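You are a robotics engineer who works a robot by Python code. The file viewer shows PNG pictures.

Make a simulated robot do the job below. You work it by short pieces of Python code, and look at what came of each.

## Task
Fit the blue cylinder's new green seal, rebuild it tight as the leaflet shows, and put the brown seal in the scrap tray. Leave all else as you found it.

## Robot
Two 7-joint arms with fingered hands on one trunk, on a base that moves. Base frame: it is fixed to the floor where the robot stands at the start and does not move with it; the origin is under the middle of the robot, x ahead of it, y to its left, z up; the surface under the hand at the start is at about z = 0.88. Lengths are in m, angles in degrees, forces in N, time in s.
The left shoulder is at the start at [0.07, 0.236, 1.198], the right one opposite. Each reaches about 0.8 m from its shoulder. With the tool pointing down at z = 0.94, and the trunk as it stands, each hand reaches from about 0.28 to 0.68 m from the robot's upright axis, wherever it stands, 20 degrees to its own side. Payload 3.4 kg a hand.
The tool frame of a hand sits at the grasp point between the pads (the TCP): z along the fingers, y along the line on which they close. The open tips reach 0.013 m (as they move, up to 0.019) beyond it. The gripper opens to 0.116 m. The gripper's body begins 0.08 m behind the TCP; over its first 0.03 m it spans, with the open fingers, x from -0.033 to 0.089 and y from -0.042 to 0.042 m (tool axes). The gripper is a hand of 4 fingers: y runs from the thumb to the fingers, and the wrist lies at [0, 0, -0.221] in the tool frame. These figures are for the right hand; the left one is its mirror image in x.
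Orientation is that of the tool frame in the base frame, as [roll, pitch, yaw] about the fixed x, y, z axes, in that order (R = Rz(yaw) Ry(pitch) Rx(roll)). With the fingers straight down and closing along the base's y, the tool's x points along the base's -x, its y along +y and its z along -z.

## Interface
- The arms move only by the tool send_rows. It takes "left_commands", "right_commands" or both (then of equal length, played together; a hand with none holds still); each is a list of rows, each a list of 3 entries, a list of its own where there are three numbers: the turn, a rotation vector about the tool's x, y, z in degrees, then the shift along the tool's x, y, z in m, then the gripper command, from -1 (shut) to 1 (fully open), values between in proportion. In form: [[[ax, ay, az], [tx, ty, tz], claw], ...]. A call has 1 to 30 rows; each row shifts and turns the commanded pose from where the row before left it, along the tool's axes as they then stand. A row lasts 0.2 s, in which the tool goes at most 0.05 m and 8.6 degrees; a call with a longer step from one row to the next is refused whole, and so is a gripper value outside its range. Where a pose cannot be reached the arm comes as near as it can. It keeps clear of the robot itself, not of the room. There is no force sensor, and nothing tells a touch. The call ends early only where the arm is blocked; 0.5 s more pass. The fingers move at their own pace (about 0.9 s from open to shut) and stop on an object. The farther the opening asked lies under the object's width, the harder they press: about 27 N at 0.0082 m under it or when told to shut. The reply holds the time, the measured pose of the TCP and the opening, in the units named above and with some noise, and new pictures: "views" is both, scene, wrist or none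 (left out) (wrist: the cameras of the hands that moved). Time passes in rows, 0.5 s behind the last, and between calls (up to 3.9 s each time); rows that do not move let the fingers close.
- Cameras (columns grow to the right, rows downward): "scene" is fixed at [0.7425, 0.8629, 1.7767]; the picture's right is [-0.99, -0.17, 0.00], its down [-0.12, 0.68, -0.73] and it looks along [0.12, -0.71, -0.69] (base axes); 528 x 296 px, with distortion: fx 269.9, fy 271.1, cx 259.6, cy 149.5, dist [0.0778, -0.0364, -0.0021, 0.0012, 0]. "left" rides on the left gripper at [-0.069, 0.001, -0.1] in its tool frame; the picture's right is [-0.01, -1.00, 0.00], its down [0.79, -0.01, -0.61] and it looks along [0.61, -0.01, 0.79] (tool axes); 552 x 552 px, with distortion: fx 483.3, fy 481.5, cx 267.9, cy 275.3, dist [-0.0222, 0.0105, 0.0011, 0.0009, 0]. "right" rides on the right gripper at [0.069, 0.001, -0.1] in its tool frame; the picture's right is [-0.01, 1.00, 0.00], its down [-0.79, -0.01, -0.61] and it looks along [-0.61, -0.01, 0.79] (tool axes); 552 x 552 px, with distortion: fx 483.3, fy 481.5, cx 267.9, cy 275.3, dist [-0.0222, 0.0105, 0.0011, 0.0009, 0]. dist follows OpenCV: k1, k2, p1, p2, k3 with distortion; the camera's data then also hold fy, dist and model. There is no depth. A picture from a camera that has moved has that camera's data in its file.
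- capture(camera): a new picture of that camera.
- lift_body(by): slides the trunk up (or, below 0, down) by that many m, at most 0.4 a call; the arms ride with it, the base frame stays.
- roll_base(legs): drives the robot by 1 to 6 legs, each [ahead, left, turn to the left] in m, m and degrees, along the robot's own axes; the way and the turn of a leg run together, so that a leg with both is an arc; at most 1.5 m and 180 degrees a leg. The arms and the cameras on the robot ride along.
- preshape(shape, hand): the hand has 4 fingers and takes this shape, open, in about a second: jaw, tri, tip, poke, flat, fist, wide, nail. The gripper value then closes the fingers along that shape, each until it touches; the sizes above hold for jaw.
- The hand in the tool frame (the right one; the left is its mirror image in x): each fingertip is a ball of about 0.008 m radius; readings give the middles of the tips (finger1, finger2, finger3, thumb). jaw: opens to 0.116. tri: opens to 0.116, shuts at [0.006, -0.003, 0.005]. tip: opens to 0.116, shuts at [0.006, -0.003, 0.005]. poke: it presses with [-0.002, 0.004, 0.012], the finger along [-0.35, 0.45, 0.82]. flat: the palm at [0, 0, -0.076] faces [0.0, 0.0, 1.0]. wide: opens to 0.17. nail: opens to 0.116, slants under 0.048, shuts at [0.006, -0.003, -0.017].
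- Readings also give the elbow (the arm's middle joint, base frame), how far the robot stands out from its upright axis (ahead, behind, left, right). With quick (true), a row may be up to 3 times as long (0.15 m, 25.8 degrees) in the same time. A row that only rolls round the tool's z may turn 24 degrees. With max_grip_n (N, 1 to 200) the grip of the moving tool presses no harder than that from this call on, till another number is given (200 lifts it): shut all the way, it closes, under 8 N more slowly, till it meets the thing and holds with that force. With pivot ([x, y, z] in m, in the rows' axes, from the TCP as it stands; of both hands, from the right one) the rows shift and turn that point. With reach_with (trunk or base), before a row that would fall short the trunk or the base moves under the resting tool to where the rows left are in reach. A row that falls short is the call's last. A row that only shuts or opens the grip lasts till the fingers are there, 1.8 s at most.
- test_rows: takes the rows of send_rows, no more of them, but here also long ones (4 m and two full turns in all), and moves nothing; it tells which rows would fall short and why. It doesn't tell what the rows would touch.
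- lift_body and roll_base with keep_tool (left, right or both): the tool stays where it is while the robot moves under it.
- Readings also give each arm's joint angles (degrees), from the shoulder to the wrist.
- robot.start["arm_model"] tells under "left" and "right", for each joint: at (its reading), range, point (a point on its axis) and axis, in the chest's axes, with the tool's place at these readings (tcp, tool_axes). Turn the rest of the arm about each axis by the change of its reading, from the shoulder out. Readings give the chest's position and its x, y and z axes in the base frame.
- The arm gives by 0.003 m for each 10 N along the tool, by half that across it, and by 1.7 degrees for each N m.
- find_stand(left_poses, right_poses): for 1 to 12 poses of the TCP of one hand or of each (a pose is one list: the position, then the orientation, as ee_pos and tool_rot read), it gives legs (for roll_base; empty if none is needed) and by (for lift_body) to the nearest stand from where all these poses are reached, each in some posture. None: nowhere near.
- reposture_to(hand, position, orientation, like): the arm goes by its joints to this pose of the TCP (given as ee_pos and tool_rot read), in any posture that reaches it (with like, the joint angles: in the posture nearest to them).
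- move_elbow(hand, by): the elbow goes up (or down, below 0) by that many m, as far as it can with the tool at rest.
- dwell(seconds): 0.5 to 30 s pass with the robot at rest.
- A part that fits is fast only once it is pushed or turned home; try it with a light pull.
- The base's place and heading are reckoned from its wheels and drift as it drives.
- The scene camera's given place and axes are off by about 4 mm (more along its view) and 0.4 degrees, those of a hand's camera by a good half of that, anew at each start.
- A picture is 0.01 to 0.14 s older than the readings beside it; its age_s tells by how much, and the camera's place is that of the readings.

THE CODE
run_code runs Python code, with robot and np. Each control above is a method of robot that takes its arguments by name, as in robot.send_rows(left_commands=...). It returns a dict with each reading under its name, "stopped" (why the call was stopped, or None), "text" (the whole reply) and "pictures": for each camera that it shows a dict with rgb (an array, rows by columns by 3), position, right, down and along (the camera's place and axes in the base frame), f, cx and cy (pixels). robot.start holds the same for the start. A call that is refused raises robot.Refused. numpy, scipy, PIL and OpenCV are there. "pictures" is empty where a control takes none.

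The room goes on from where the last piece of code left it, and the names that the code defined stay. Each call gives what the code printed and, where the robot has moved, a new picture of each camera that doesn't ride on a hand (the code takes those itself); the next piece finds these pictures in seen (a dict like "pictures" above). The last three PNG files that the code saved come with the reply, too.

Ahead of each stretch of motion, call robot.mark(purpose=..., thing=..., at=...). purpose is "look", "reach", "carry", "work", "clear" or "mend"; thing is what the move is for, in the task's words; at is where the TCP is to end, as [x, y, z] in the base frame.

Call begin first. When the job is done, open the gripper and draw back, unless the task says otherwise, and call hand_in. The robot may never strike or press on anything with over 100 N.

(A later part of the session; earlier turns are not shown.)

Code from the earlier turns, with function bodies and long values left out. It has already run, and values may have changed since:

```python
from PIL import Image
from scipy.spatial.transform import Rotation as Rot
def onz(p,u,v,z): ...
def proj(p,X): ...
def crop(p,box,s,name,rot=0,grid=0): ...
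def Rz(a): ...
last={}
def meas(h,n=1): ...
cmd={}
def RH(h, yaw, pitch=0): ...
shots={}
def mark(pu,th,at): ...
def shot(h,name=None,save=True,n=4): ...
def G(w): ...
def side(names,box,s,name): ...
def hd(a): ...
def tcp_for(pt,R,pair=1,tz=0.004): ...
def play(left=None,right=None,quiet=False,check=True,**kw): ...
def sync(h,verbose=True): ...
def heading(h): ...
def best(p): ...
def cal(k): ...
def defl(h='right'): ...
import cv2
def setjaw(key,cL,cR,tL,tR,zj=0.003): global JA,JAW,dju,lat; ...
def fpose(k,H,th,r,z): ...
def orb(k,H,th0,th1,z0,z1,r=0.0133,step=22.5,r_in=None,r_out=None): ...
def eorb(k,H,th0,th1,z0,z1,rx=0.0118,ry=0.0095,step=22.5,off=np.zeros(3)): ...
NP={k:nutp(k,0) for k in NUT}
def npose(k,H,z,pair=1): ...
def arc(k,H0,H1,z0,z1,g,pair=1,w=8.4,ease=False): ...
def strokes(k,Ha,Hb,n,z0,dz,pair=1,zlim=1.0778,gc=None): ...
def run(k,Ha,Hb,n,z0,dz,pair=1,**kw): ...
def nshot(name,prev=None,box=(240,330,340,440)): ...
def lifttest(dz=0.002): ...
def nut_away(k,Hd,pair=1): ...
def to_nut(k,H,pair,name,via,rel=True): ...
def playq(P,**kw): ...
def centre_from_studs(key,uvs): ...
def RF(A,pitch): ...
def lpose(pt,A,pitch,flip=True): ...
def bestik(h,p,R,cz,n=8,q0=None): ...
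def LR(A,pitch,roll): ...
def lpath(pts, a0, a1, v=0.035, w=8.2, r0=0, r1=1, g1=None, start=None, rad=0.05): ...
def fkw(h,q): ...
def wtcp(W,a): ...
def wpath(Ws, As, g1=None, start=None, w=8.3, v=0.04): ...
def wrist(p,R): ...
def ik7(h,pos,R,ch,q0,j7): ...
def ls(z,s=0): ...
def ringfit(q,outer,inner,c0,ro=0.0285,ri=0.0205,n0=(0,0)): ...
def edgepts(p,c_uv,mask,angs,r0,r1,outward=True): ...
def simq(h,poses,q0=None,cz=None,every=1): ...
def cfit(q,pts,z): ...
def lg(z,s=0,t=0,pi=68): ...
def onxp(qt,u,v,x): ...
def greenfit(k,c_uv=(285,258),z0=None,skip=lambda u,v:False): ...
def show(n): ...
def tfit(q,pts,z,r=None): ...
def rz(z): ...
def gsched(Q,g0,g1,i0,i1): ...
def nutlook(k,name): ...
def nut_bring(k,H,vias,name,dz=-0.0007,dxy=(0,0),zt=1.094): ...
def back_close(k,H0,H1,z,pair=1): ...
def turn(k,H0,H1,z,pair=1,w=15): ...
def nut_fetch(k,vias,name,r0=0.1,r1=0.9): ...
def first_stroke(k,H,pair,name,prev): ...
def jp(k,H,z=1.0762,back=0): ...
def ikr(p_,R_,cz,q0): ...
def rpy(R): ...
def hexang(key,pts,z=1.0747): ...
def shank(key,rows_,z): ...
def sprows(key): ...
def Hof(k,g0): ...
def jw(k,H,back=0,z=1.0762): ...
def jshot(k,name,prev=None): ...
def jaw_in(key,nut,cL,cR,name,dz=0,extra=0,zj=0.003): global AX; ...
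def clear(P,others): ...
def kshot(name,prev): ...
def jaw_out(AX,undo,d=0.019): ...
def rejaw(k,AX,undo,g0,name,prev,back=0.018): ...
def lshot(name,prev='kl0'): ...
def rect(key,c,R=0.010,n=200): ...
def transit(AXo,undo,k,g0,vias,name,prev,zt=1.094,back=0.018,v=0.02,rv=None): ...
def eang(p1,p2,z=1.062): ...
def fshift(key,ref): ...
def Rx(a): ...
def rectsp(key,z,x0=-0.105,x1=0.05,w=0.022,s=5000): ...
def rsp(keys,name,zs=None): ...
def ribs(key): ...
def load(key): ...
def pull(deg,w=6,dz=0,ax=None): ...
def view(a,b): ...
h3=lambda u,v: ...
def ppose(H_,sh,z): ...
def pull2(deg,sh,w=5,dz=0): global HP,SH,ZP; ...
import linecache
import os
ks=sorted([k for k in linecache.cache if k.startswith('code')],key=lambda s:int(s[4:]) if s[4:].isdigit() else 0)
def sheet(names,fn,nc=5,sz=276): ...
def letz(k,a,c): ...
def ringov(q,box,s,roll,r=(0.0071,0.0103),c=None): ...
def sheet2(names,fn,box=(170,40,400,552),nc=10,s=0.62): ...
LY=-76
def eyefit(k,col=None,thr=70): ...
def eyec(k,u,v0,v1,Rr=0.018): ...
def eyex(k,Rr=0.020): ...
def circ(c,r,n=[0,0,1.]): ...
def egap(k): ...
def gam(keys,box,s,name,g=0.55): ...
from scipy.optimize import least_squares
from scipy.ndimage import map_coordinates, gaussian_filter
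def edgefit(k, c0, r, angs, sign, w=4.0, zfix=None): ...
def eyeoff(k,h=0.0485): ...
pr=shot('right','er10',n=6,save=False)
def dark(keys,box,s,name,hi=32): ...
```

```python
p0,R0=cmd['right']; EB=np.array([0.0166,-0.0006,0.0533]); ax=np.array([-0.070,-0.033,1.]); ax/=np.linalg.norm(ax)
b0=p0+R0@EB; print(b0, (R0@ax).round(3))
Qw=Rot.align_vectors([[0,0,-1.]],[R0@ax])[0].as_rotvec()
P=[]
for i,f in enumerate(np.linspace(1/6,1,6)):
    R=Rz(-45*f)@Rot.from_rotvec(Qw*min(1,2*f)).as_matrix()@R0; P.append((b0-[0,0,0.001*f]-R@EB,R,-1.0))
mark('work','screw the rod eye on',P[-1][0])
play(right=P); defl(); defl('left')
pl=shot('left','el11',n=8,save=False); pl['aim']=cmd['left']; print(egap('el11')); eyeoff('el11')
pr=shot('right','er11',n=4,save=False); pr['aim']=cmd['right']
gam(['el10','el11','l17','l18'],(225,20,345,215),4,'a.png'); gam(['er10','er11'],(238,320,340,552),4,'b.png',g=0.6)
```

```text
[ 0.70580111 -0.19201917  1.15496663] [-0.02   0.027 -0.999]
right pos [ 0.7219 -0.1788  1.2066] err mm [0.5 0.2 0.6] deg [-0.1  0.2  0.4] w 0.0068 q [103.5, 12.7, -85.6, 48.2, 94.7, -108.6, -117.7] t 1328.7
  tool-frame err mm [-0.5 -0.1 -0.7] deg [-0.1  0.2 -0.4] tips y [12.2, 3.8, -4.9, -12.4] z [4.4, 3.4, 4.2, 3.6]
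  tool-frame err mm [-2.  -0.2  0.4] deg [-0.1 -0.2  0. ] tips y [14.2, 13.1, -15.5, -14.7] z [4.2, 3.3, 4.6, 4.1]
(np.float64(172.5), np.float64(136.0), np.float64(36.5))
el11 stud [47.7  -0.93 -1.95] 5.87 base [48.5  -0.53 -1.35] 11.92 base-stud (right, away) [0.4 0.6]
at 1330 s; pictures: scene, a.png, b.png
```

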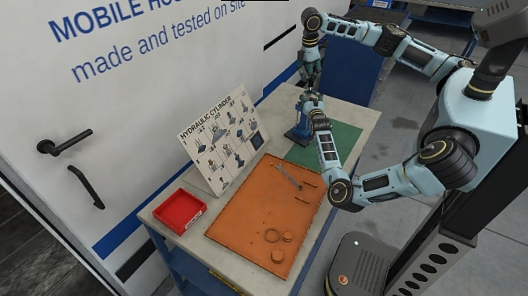

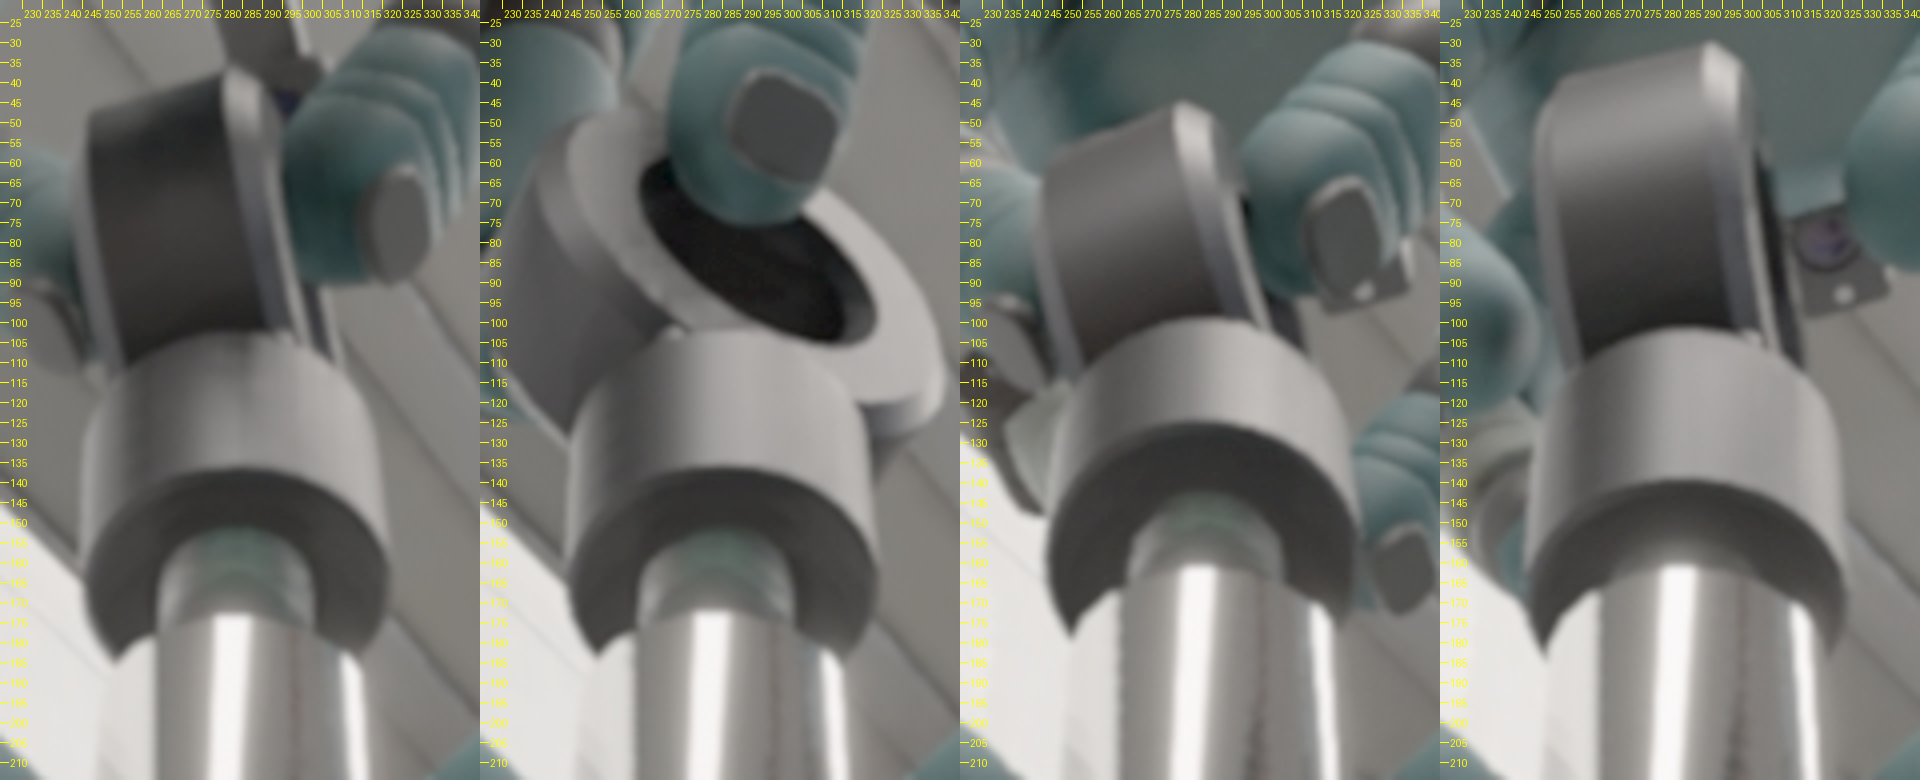

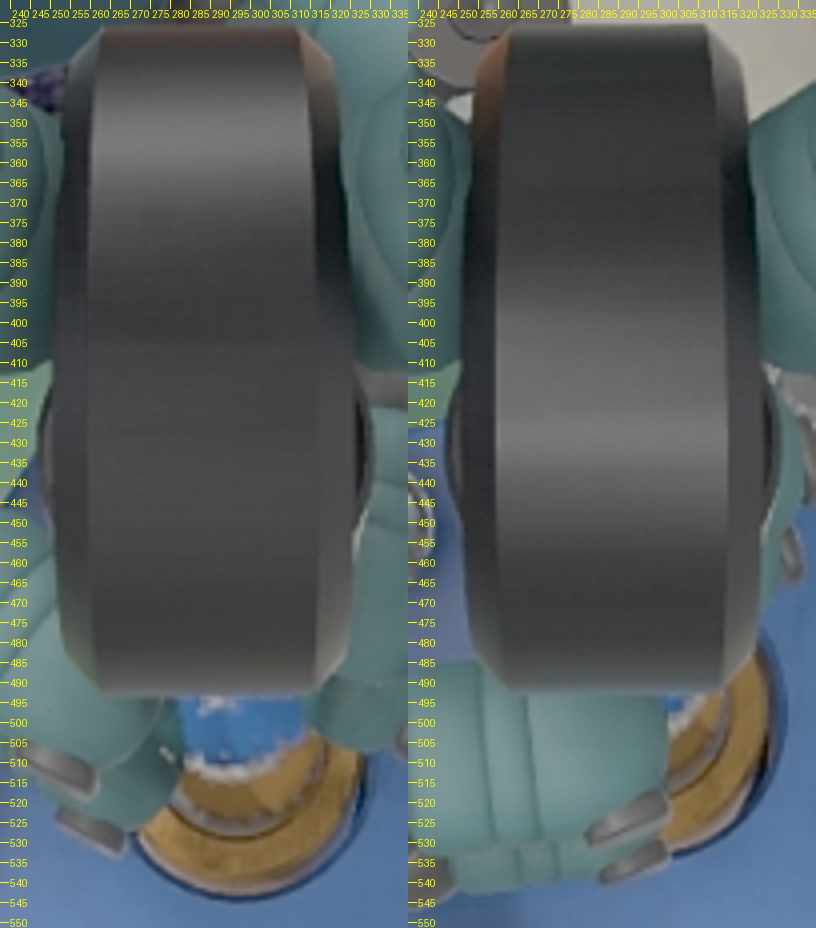

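```python
def glandfit(k,c0,angs,r=0.0172,z=1.0625):
    q=cal(k); rgb=gaussian_filter(shots[k]['rgb'].astype(float),(0.6,0.6,0)); g=rgb[...,0]-rgb[...,2]; c=np.array([c0[0],c0[1],z]); H=np.degrees(np.arctan2(-q['down'][1],-q['down'][0]))
    for it in range(5):
        pts=lambda c,r_: np.array([c+r_*hd(H+a) for a in angs])
        uv=proj(q,pts(c,r)); n=proj(q,pts(c,r*1.05))-uv; n/=np.linalg.norm(n,axis=1)[:,None]; s=np.linspace(-6,6,61); E=[]
        for a,b in zip(uv,n):
            v=map_coordinates(g,[a[1]+s*b[1],a[0]+s*b[0]],order=1,mode='nearest'); d=np.clip(-np.gradient(v),0,None)**3; E.append(a+b*(s*d).sum()/(d.sum()+1e-15))
        E=np.array(E); sol=least_squares(lambda x:((proj(q,pts(np.r_[x,z],r))-E)*n).sum(1),c[:2],loss='soft_l1',f_scale=0.4,x_scale=1e-3); c=np.r_[sol.x,z]
    return c,np.abs(sol.fun).mean()
for r_ in (0.0150,0.0157,0.0165): print(r_,glandfit('er0',(0.7053,-0.1962),np.linspace(60,300,25),r=r_))
for k,uv,an in (('er6',(287,520),(130,260)),('er7',(296,508),(130,280)),('er9',(297,507),(130,280)),('er10',(297,512),(130,280)),('er11',(300,500),(185,290))):
    q=cal(k); c,e=glandfit(k,onz(q,*uv,1.0625),np.linspace(*an,15),r=0.0157); t,R=best(shots[k])
    print(k,c.round(4),round(e,2),'eye centre',(t+R@[0.0193,0.0003,0.0173]).round(4),'base',(t+R@EB).round(4))
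side(['er0','er2','er10','er11'],(225,420,345,552),4,'a.png')
```

```text
0.015 (array([ 0.70589896, -0.19599493,  1.0625    ]), np.float64(0.23826506152435556))
0.0157 (array([ 0.70642976, -0.19540523,  1.0625    ]), np.float64(1.1819893707130587))
0.0165 (array([ 0.70715346, -0.19481989,  1.0625    ]), np.float64(2.3452848135026745))
er6 [ 0.7049 -0.1948  1.0625] 0.53 eye centre [ 0.7054 -0.1968  1.2086] base [ 0.7065 -0.1941  1.1726]
er7 [ 0.7038 -0.196   1.0625] 1.39 eye centre [ 0.7067 -0.1947  1.1915] base [ 0.7057 -0.1935  1.1554]
er9 [ 0.7032 -0.1955  1.0625] 1.61 eye centre [ 0.7058 -0.1948  1.1936] base [ 0.7048 -0.1935  1.1575]
er10 [ 0.7039 -0.196   1.0625] 1.3 eye centre [ 0.7068 -0.1929  1.1914] base [ 0.7057 -0.1916  1.1553]
er11 [ 0.7036 -0.195   1.0625] 0.69 eye centre [ 0.7062 -0.1923  1.1906] base [ 0.7061 -0.192   1.1545]
at 1330 s; pictures: a.png
```

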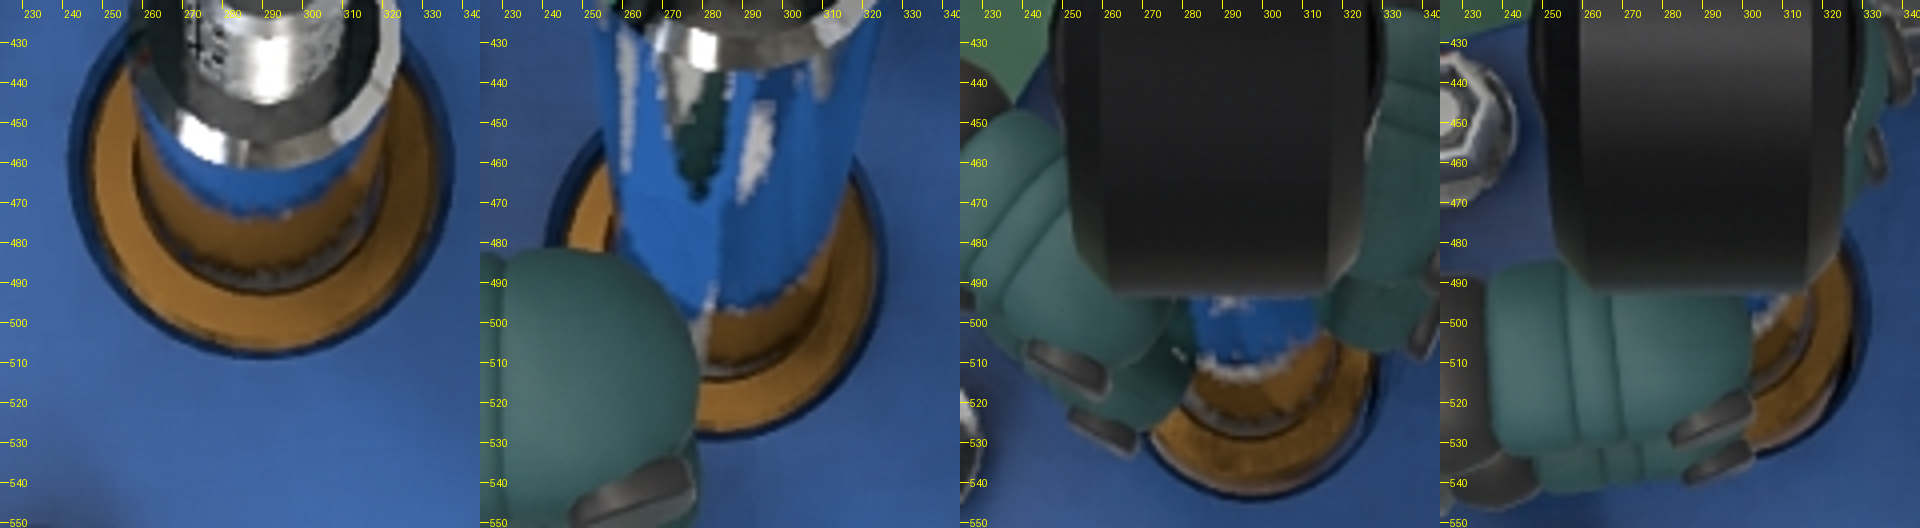

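```python
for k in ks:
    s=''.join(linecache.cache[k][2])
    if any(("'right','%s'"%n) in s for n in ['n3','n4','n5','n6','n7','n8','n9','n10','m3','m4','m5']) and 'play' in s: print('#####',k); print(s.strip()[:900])
for k in ['r29','r30','r31','r33','r34','r35']: print(k,shots[k]['tcp'])
for k in ['l7','l13','l15','l16','l17','l18','l19','l20','el4','el7','el11']: print(k,shots[k]['tcp'])
gam(['l15','l16','l17','l18','l20'],(235,95,335,215),4,'a.png')
```

```text
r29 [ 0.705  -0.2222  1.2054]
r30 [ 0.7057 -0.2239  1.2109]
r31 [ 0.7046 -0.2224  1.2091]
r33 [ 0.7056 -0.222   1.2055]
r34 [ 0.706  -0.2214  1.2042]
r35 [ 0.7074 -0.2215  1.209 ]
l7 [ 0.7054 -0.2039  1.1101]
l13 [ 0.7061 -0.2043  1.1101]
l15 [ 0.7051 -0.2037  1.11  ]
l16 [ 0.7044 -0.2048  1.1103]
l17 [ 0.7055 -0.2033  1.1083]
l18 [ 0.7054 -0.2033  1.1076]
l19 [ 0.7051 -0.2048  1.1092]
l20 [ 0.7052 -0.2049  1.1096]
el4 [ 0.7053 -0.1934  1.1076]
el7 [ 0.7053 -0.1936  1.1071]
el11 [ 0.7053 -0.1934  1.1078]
at 1330 s; pictures: a.png
```

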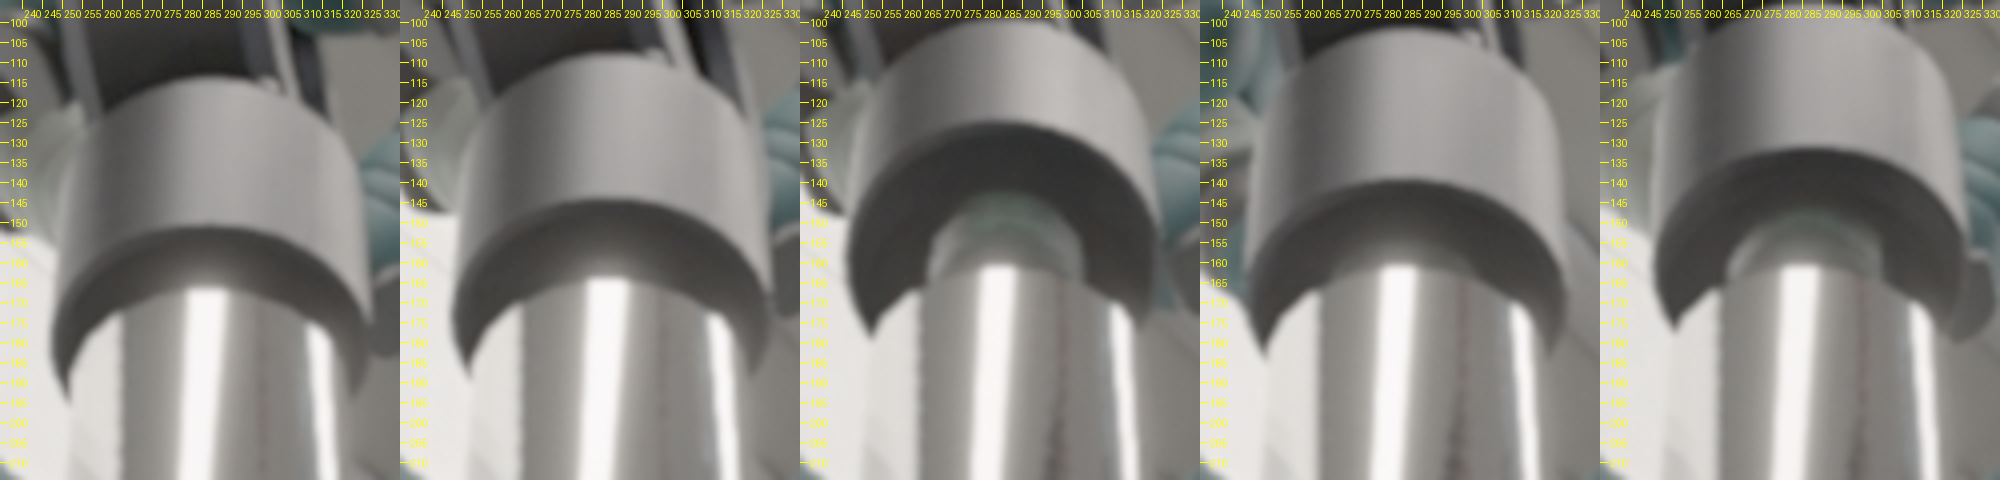

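```python
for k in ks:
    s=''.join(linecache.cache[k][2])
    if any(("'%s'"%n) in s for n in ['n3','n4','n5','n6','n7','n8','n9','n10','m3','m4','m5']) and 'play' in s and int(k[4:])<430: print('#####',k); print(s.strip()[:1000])
sheet(['n2','n2l','n3','n3l','n4','n4l','n5','n6','n6l','n7'],'a.png')
```

```text
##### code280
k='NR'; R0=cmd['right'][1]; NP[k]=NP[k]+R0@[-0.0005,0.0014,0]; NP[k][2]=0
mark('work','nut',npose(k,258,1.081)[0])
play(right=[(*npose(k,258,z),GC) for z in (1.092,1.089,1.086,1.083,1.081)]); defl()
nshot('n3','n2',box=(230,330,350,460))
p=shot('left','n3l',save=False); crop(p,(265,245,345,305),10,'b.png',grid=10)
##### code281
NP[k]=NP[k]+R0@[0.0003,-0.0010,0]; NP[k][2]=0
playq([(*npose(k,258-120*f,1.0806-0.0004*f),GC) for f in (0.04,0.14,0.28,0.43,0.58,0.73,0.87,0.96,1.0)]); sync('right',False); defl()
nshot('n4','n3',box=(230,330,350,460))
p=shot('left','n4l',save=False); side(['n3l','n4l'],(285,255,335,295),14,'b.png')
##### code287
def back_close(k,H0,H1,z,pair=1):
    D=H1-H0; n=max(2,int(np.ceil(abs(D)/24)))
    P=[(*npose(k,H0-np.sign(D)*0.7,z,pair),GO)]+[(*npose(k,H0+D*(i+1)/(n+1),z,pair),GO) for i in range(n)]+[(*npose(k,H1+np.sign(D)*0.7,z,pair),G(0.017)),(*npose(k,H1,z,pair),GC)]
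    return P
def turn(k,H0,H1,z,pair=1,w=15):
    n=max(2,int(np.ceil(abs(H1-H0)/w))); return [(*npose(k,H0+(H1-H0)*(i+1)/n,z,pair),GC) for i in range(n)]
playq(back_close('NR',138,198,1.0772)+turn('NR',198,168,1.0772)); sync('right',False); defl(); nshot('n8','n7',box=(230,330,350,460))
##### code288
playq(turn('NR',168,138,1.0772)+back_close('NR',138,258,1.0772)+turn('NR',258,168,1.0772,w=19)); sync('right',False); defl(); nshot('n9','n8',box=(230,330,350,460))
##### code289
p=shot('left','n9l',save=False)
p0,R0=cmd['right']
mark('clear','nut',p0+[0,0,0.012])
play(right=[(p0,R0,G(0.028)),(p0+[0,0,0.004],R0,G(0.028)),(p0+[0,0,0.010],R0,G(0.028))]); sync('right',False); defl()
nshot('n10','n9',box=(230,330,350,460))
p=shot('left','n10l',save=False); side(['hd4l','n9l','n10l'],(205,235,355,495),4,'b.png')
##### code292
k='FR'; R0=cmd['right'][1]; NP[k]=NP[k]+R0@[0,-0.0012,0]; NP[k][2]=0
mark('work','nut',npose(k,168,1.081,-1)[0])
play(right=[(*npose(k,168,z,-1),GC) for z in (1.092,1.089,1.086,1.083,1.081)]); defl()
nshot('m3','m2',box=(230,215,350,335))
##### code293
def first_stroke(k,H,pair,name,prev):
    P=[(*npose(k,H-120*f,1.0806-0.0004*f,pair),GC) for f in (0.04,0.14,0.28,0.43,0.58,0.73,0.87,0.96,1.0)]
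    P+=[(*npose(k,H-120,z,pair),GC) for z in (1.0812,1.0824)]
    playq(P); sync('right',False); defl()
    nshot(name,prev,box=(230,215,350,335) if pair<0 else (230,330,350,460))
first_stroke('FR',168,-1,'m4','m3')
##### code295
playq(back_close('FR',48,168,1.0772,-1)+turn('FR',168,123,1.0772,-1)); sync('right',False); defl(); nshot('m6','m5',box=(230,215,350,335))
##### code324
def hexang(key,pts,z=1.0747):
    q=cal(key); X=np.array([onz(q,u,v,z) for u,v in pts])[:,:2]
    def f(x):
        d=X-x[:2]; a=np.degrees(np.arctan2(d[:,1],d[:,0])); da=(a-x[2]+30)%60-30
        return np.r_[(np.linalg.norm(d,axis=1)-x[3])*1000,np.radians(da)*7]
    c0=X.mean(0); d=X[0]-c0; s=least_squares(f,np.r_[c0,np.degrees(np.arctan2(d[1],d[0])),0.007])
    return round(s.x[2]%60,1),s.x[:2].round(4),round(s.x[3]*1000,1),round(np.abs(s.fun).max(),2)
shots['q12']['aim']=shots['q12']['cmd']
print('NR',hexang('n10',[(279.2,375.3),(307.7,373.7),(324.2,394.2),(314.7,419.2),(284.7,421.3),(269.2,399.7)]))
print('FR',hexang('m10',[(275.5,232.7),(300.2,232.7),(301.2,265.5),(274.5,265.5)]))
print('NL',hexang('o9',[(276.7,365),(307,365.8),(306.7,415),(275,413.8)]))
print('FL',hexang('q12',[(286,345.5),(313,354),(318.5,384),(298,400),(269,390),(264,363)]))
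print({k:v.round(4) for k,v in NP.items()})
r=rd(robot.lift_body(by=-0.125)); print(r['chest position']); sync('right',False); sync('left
at 1330 s; pictures: a.png
```

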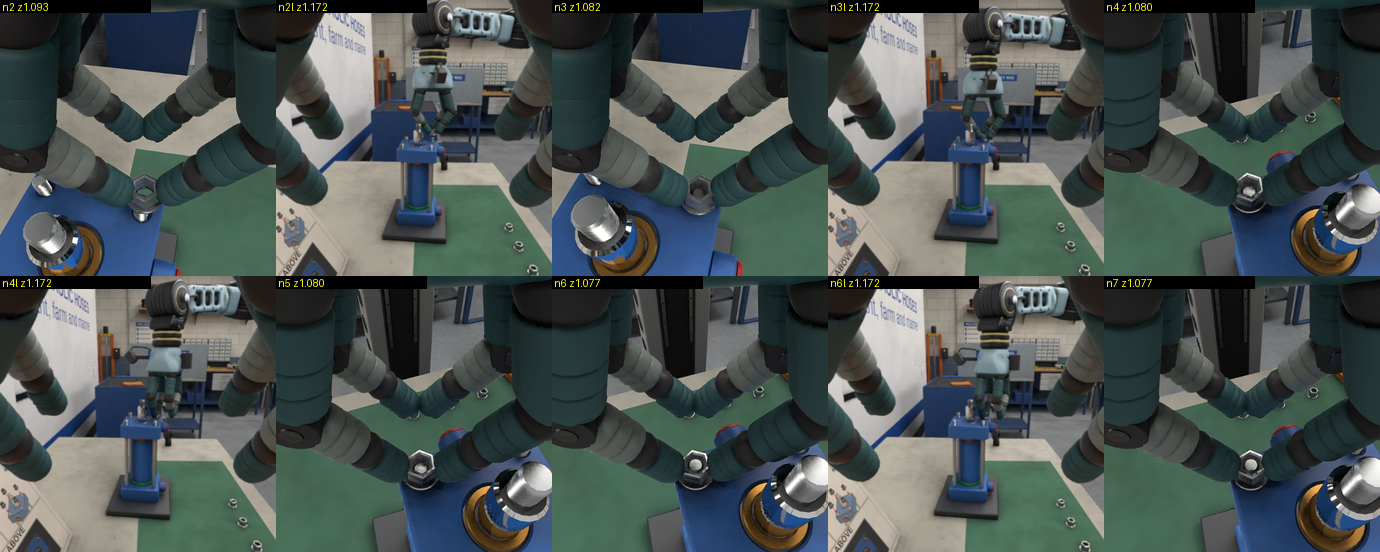

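```python
p0,R0=cmd['right']; b0=p0+R0@EB
P=[]
for f in np.linspace(1/6,1,6):
    R=Rz(-45*f)@R0; P.append((b0+f*np.array([0,-0.0005,-0.004])-R@EB,R,-1.0))
play(right=P); defl(); defl('left')
pl=shot('left','el12',n=8,save=False); pl['aim']=cmd['left']; print(egap('el12')); eyeoff('el12')
pr=shot('right','er12',n=4,save=False); pr['aim']=cmd['right']
gam(['el11','el12'],(215,20,355,245),5,'a.png'); gam(['er11','er12'],(238,320,340,552),4,'b.png',g=0.6)
```

```text
right pos [ 0.7275 -0.1948  1.2019] err mm [ 1.5 -0.4 -0.1] deg [0.1 0.1 0.1] w 0.0068 q [101.7, 12.9, -82.8, 43.5, 93.7, -108.5, -76.8] t 1331.4
  tool-frame err mm [-1.5 -0.4 -0. ] deg [-0.1  0.1 -0.1] tips y [12.2, 3.8, -4.9, -12.4] z [4.4, 3.4, 4.2, 3.6]
  tool-frame err mm [-2.1 -0.1  0.5] deg [-0.1 -0.2  0. ] tips y [12.6, 13.1, -15.5, -14.7] z [4.2, 3.3, 4.6, 4.1]
(np.float64(171.7), np.float64(143.3), np.float64(28.4))
el12 stud [47.7  -1.04  0.57] 5.71 base [48.5  -0.97  1.93] 12.46 base-stud (right, away) [0.07 1.36]
at 1332 s; pictures: scene, a.png, b.png
```

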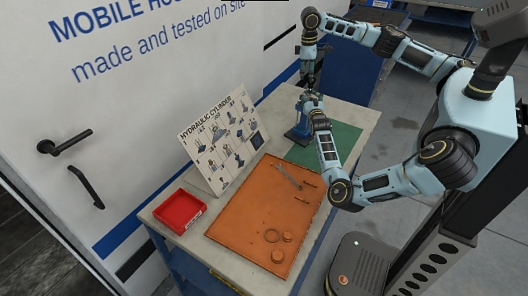

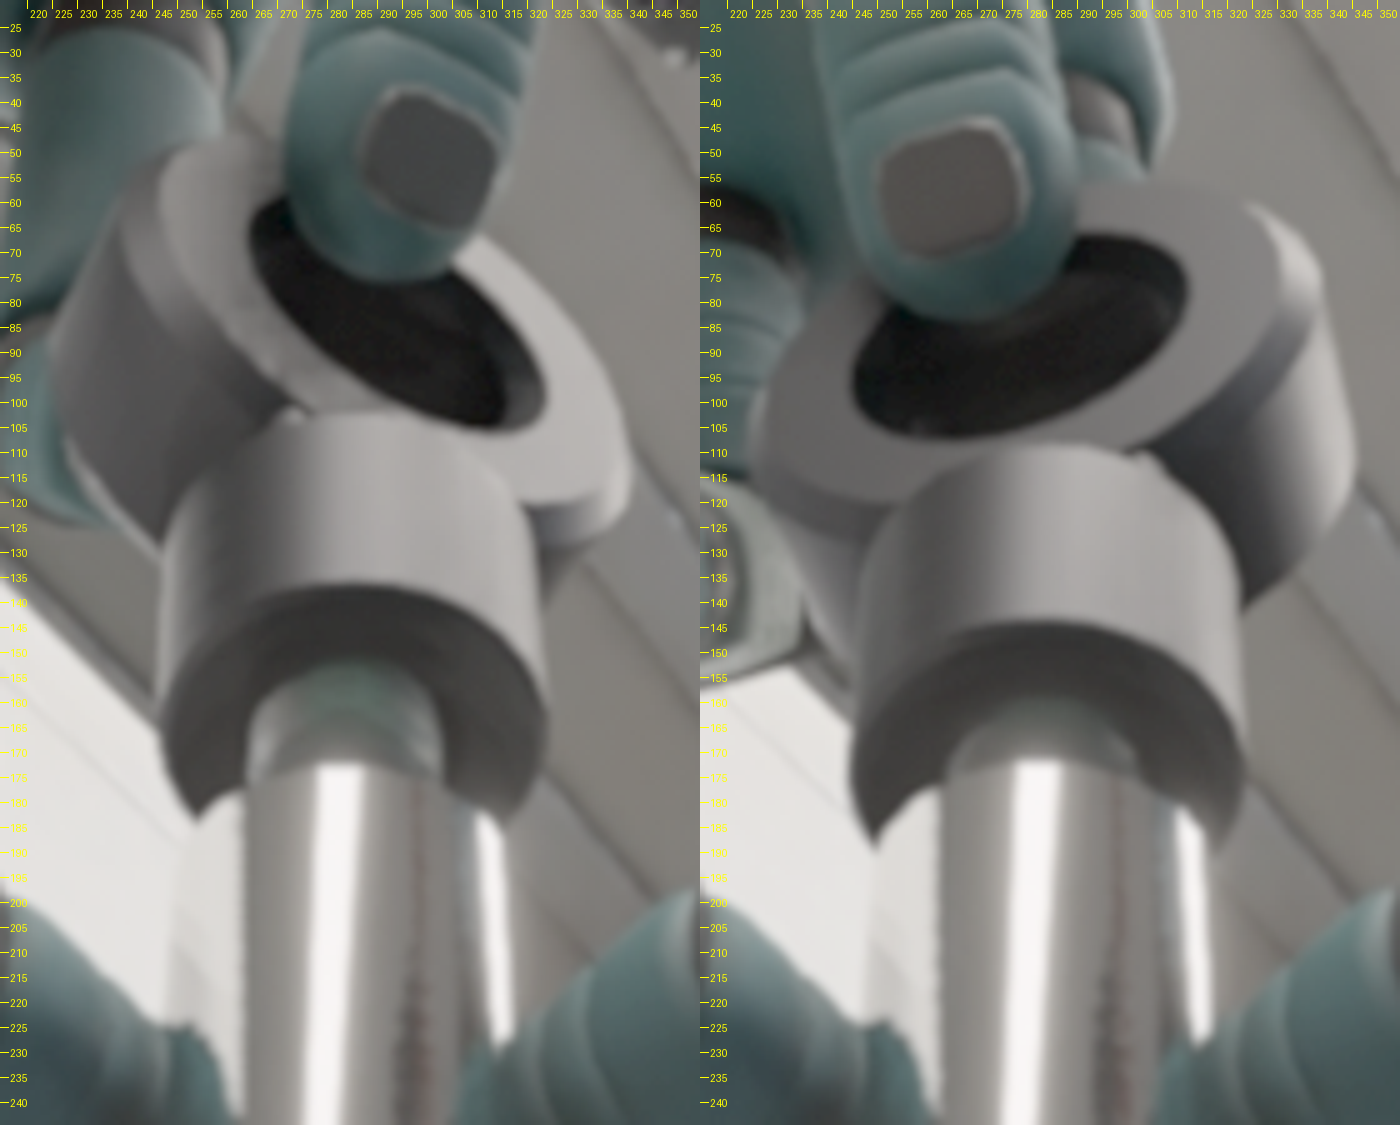

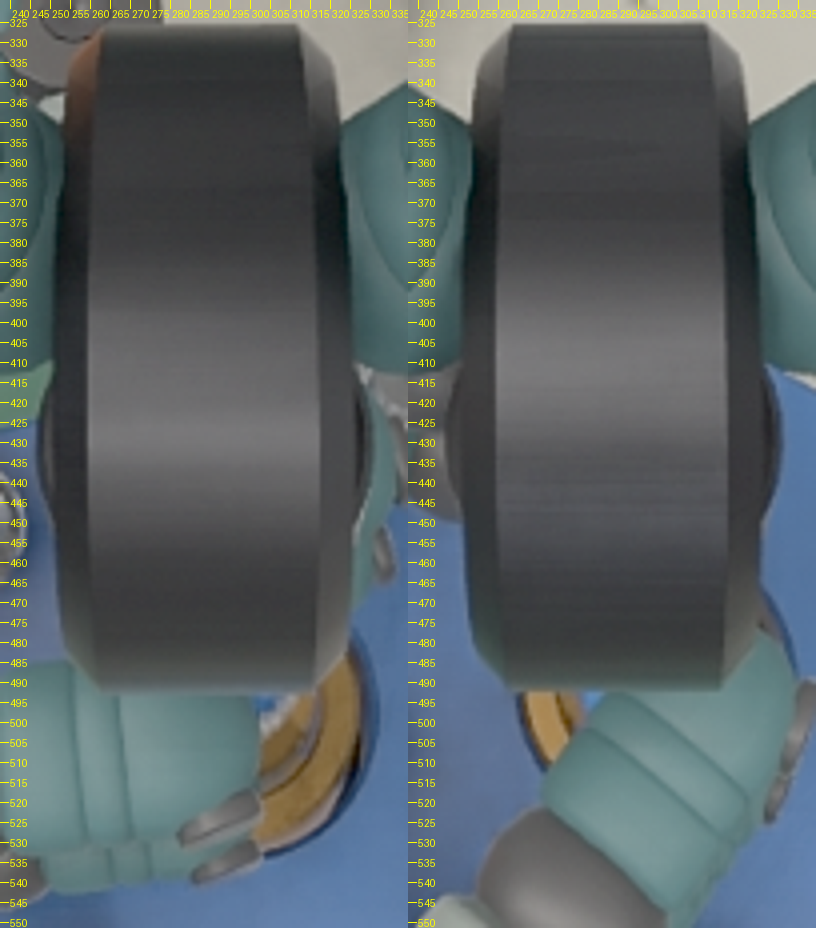

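```python
p0,R0=cmd['right']; b0=p0+R0@EB; l0,RL0=cmd['left']
print(b0)
N=24; P=[]; PL=[]
for i in range(N):
    f=(i+1)/N; h=min(1,(i+1)/6)
    R=Rz(-195*f)@R0; P.append((b0+h*(0.002*hd(LY)+[0,0,-0.0042])+[0,0,-0.0007*f]-R@EB,R,-1.0)); PL.append((l0+h*0.0015*hd(LY),RL0,-1.0))
play(right=P,left=PL); defl(); defl('left')
pl=shot('left','el13',n=6); pl['aim']=cmd['left']; print(egap('el13'))
pr=shot('right','er13',n=4); pr['aim']=cmd['right']; print(heading('right'))
```

```text
[ 0.70580111 -0.19251917  1.14996663]
left pos [ 0.7058 -0.1948  1.1086] err mm [ 0.4 -0.3 -1.2] deg [ 0.2  0.2 -0.2] w 0.0158 q [37.9, 12.5, -56.7, 87.5, -139.6, 9.2, 87.5] t 1337.8
right pos [ 0.6859 -0.1865  1.1966] err mm [-1.3  0.9 -0.5] deg [-0.  -0.1 -0.2] w 0.0064 q [105.4, 29.8, -88.9, 77.9, 96.8, -99.6, 134.9] t 1337.8
  tool-frame err mm [-1.6 -0.5  0.3] deg [-0.   0.1  0.2] tips y [12.3, 3.8, -4.9, -12.4] z [2.4, 3.4, 4.2, 3.9]
  tool-frame err mm [-1.2 -0.3  0.4] deg [-0.2 -0.2 -0.1] tips y [12.6, 13.1, -14.3, -14.0] z [4.2, 3.3, 4.4, 4.0]
(np.float64(170.2), np.float64(149.0), np.float64(21.2))
163.0308292139747
at 1338 s; pictures: scene, el13.png, er13.png
```

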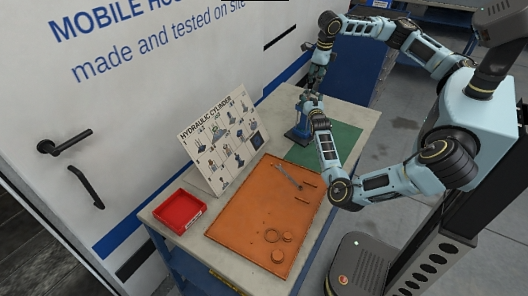

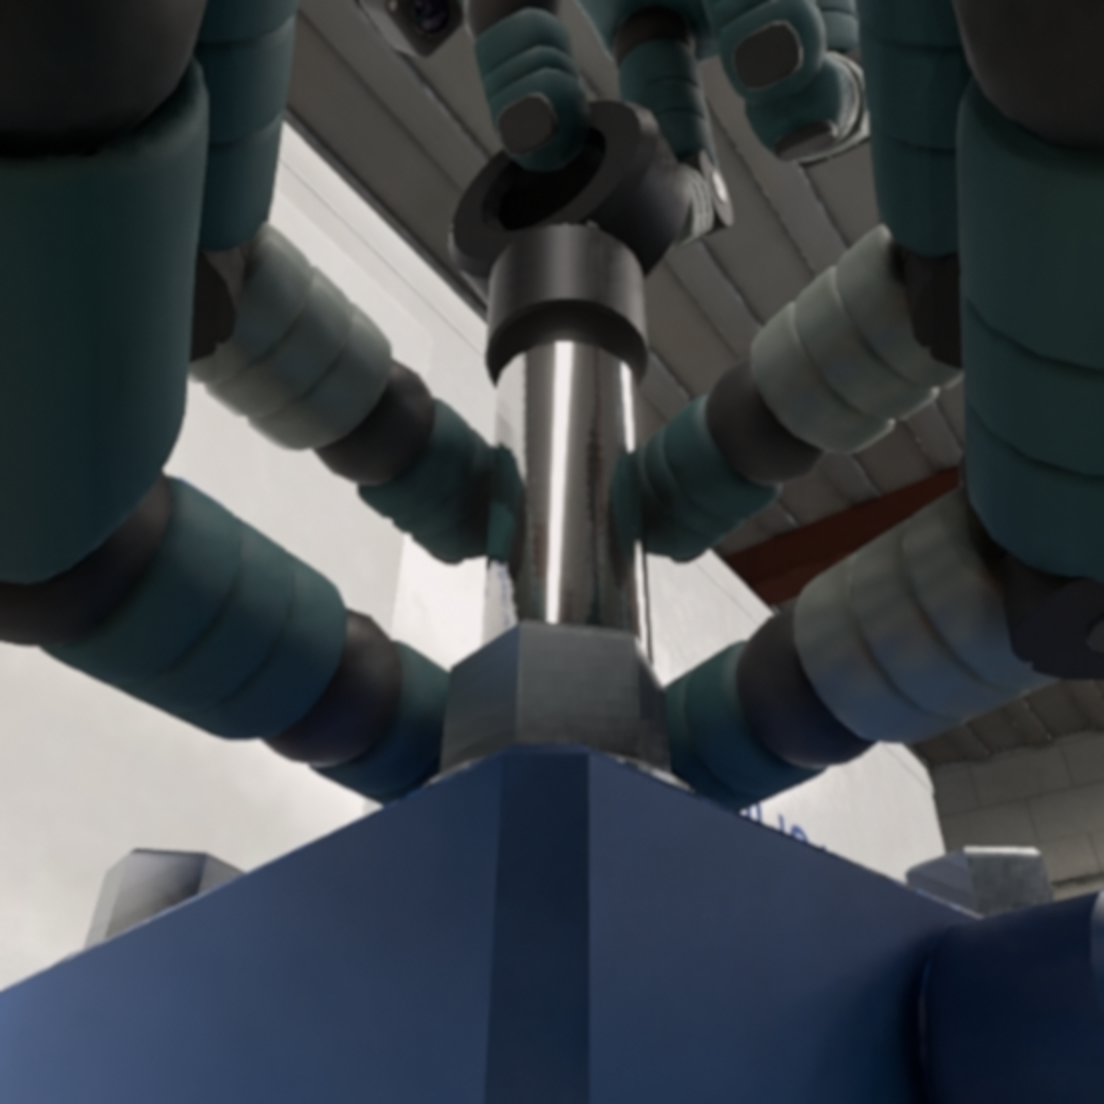

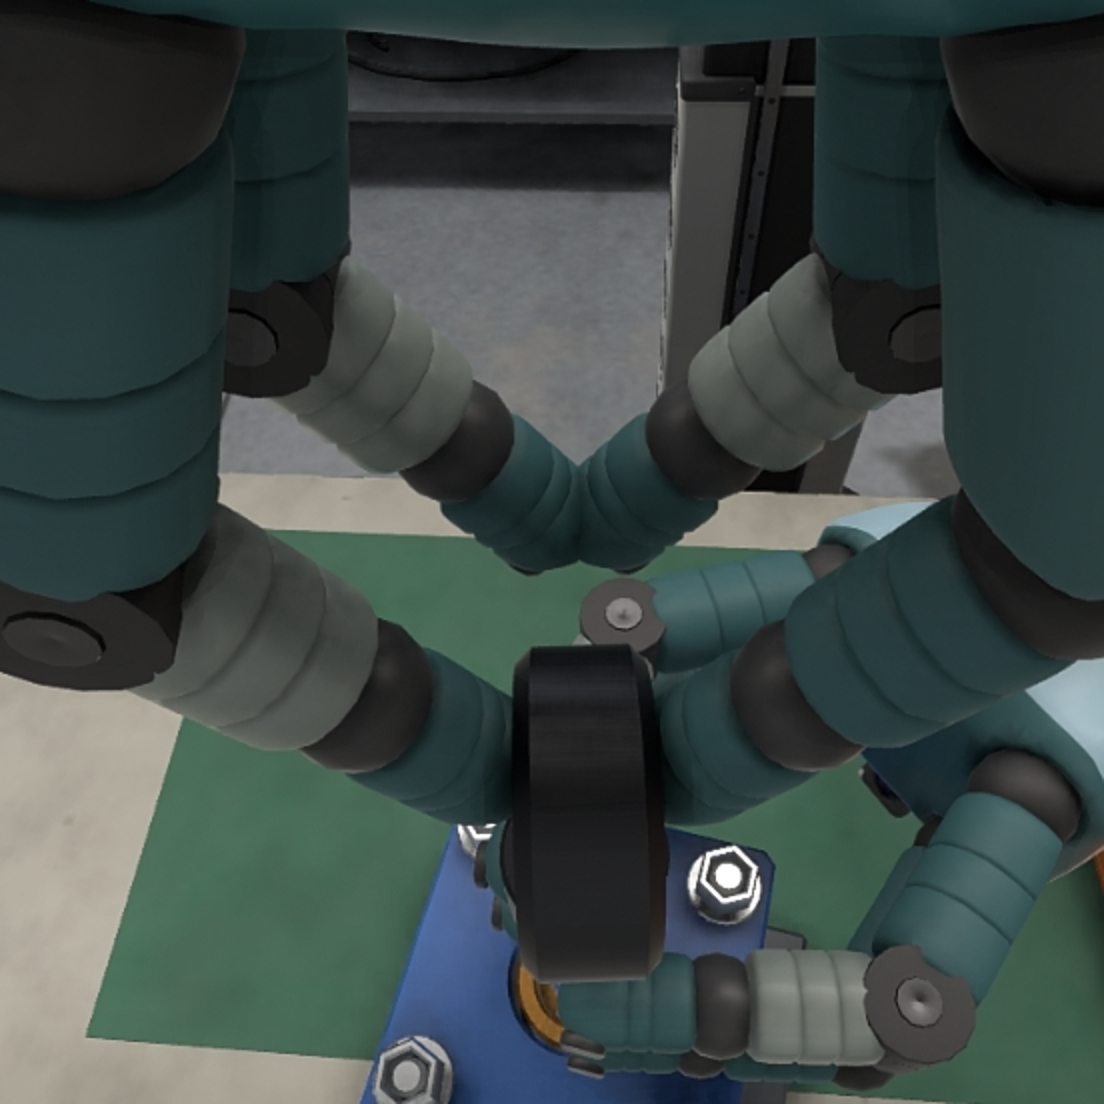

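```python
q=cal('er13')
print('NL',onz(q,364.5,437,1.0747).round(4),'FL/FR',onz(q,203.5,538,1.0747).round(4), NP)
q6=cal('er6'); print('er6 NR',onz(q6,201,534,1.0747).round(4),'FL',onz(q6,366,488,1.0747).round(4))
q2=cal('er2'); print('er2 NL',onz(q2,189,429,1.0747).round(4),'FR',onz(q2,391,528,1.0747).round(4))
def fit_shift(k0,k1,box):
    a=shots[k0]['rgb'][box[1]:box[3],box[0]:box[2]].astype(np.float32).mean(2); b=shots[k1]['rgb'].astype(np.float32).mean(2)
    m=cv2.matchTemplate(b[max(0,box[1]-20):box[3]+20,max(0,box[0]-20):box[2]+20],a,cv2.TM_CCOEFF_NORMED); y,x=np.unravel_index(m.argmax(),m.shape); return x-min(20,box[0]),y-min(20,box[1])
for k in ['el3','el4','el6','el7','el8','el9','el10','el11','el12','el13']: print(k,[fit_shift('el4',k,b) for b in ((35,415,125,480),(440,415,525,460),(230,365,300,420),(360,230,440,290))],shots[k]['tcp'])
ps=shot('scene','es1',n=12,save=False); side(['ms1','es1'],(275,85,335,155),10,'a.png')
```

```text
NL [ 0.698  -0.1568  1.0747] FL/FR [ 0.7155 -0.2364  1.0747] {'NL': array([ 0.6962, -0.1548,  0.    ]), 'NR': array([ 0.666 , -0.2038,  0.    ]), 'FR': array([ 0.71385301, -0.2341787 ,  0.        ]), 'FL': array([ 0.7447, -0.185 ,  0.    ])}
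er6 NR [ 0.666  -0.2043  1.0747] FL [ 0.7455 -0.1873  1.0747]
er2 NL [ 0.6965 -0.156   1.0747] FR [ 0.7137 -0.2353  1.0747]
el3 [(np.int64(2), np.int64(4)), (np.int64(3), np.int64(5)), (np.int64(5), np.int64(7)), (np.int64(1), np.int64(0))] [ 0.7063 -0.1941  1.1083]
el4 [(np.int64(0), np.int64(0)), (np.int64(0), np.int64(0)), (np.int64(0), np.int64(0)), (np.int64(0), np.int64(0))] [ 0.7053 -0.1934  1.1076]
el6 [(np.int64(1), np.int64(0)), (np.int64(0), np.int64(1)), (np.int64(0), np.int64(1)), (np.int64(0), np.int64(0))] [ 0.7054 -0.1934  1.1076]
el7 [(np.int64(0), np.int64(-4)), (np.int64(-1), np.int64(-3)), (np.int64(-1), np.int64(-6)), (np.int64(0), np.int64(0))] [ 0.7053 -0.1936  1.1071]
el8 [(np.int64(1), np.int64(-8)), (np.int64(-2), np.int64(-8)), (np.int64(-1), np.int64(-12)), (np.int64(0), np.int64(-1))] [ 0.7037 -0.1936  1.1052]
el9 [(np.int64(2), np.int64(3)), (np.int64(2), np.int64(4)), (np.int64(3), np.int64(6)), (np.int64(0), np.int64(0))] [ 0.7044 -0.1938  1.1091]
el10 [(np.int64(2), np.int64(2)), (np.int64(1), np.int64(3)), (np.int64(4), np.int64(4)), (np.int64(0), np.int64(-1))] [ 0.7052 -0.1934  1.1073]
el11 [(np.int64(2), np.int64(1)), (np.int64(1), np.int64(2)), (np.int64(4), np.int64(2)), (np.int64(0), np.int64(-1))] [ 0.7053 -0.1934  1.1078]
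el12 [(np.int64(2), np.int64(1)), (np.int64(1), np.int64(1)), (np.int64(5), np.int64(2)), (np.int64(0), np.int64(-1))] [ 0.7052 -0.1935  1.1077]
el13 [(np.int64(2), np.int64(-1)), (np.int64(3), np.int64(1)), (np.int64(10), np.int64(0)), (np.int64(1), np.int64(-1))] [ 0.7058 -0.1948  1.1086]
at 1338 s; pictures: a.png
```

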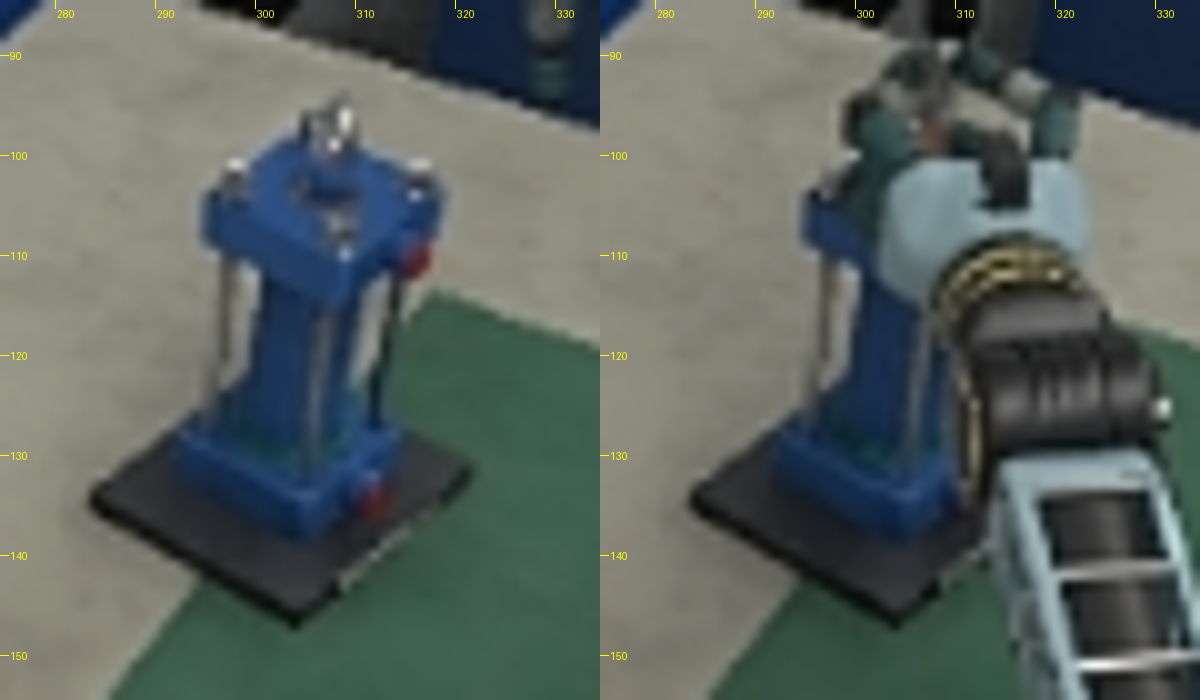

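```python
t,R=best(shots['er13']); print((t+R@[0.0187,-0.0013,0.017]).round(4))
A=np.array([0.7060,-0.1940,0])
def ep(H,z): R=RH('right',H); return tcp_for(A+[0,0,z],R,tz=0),R
def eye_back(H0,z0,z1,D=180):
    p0,R0=cmd['right']
    P=[(p0,R0,G(0.036))]
    for d,w in zip((14,38,62,86,110,134,158,175),(0.046,)*6+(0.044,0.034)):
        P.append((*ep(H0+d*D/180,z0+(z1-z0)*d/180),G(w)))
    P+=[(*ep(H0+D,z1),G(0.022)),(*ep(H0+D,z1),-1.0)]
    return P
def eye_turn(H0,z,D=180,w=18):
    n=int(np.ceil(D/w))+1; wt=np.ones(n); wt[0]=wt[-1]=0.5; s=np.cumsum(wt)/wt.sum()
    return [(*ep(H0-D*f,z-0.00125*D/360*f),-1.0) for f in s]
def eshot(n,prev=None):
    pl=shot('left','el%d'%n,n=5,save=False); pl['aim']=cmd['left']
    pr=shot('right','er%d'%n,n=3,save=False); pr['aim']=cmd['right']
    prev=prev or n-1
    print('gap',[float(x) for x in egap('el%d'%n)]); defl(); defl('left')
    gam(['el%d'%prev,'el%d'%n],(215,30,355,260),3,'a.png'); gam(['er%d'%prev,'er%d'%n],(220,310,360,540),3,'b.png',g=0.6)
    Image.fromarray(np.hstack([np.array(Image.open(f)) for f in ('a.png','b.png')])).save('a.png'); os.remove('b.png')
ZE=1.1965
play(right=eye_back(-197,1.197,ZE)+eye_turn(-17,ZE),check=False,quiet=True,quick=True,max_grip_n=12); sync('right',False); eshot(14)
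```

```text
[ 0.7058 -0.1918  1.1816]
gap [168.4, 149.0, 19.4]
  tool-frame err mm [ 0.6 -0.7 -0.1] deg [ 0.  -0.3 -0.1] tips y [10.3, 3.8, -6.7, -9.9] z [4.0, 3.4, 3.9, 2.5]
  tool-frame err mm [-0.2  0.2  0.1] deg [-0.1 -0.1  0.2] tips y [12.6, 13.1, -14.3, -13.9] z [4.2, 3.3, 4.4, 3.9]
at 1346 s; pictures: scene, a.png
```

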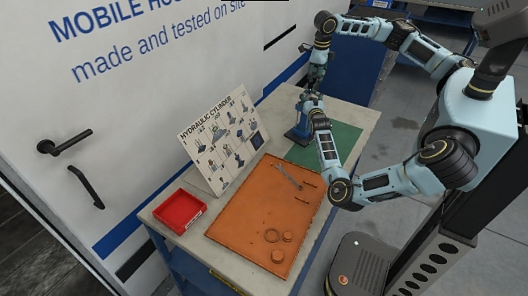

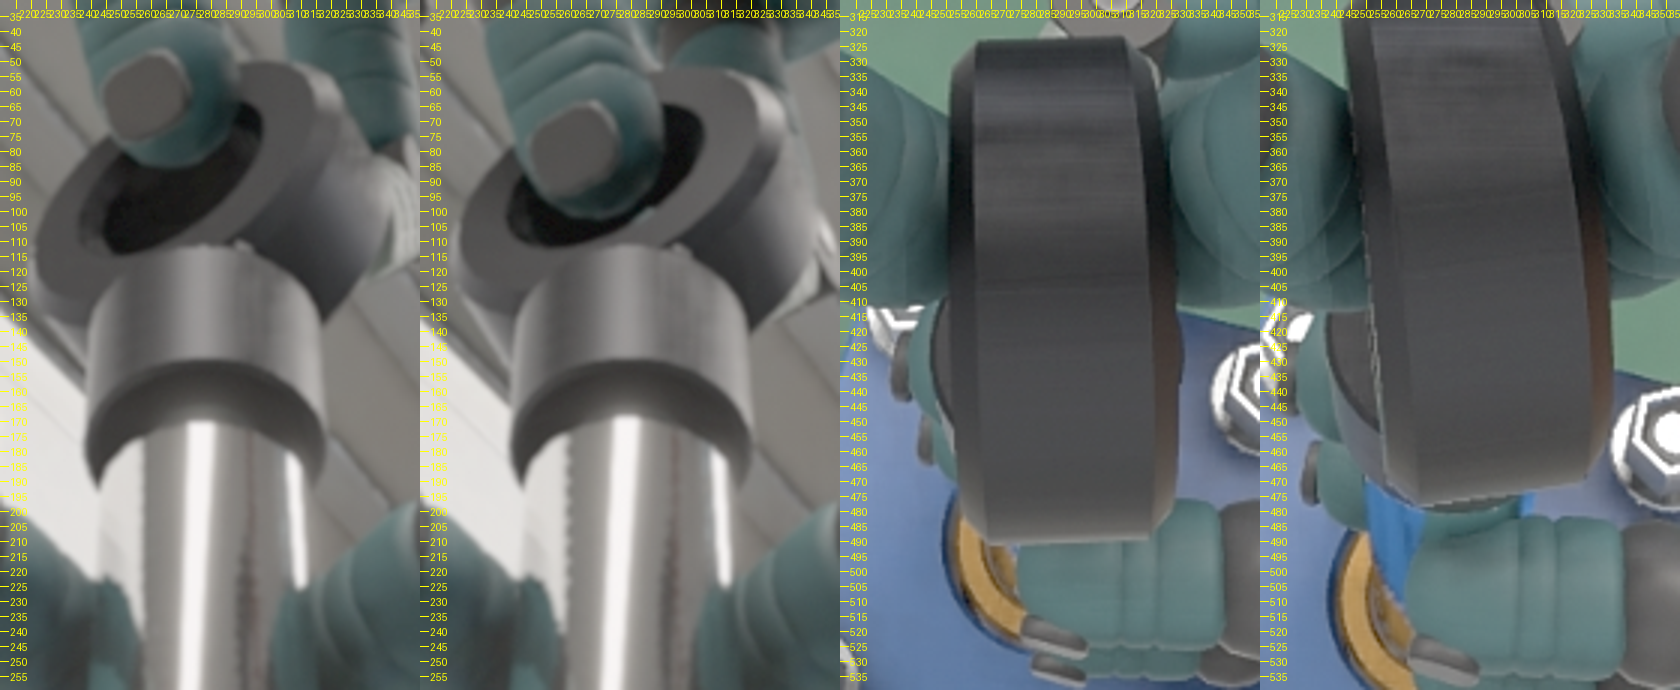

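```python
crop(shots['er14'],(220,280,360,500),5,'a.png',grid=10)
g=shots['er14']['rgb'].astype(float).mean(2)
t,R=best(shots['er14'])
for v0 in (303,306,309): c=eyec('er14',286,v0,476,0.02); print(v0,(c*1000).round(1),(t+R@c).round(4))
print(t,last['chest position'],meas('left')[0])
```

```text
303 [17.8  0.8  8.7] [ 0.7044 -0.193   1.1858]
306 [17.3  0.8 10.8] [ 0.7039 -0.1928  1.1837]
309 [16.7  0.7 13.1] [ 0.7034 -0.1927  1.1815]
[ 0.68761804 -0.18708456  1.19456477] [0.2318, 0.1446, 1.2882] [ 0.7052 -0.1946  1.1096]
at 1346 s; pictures: a.png
```

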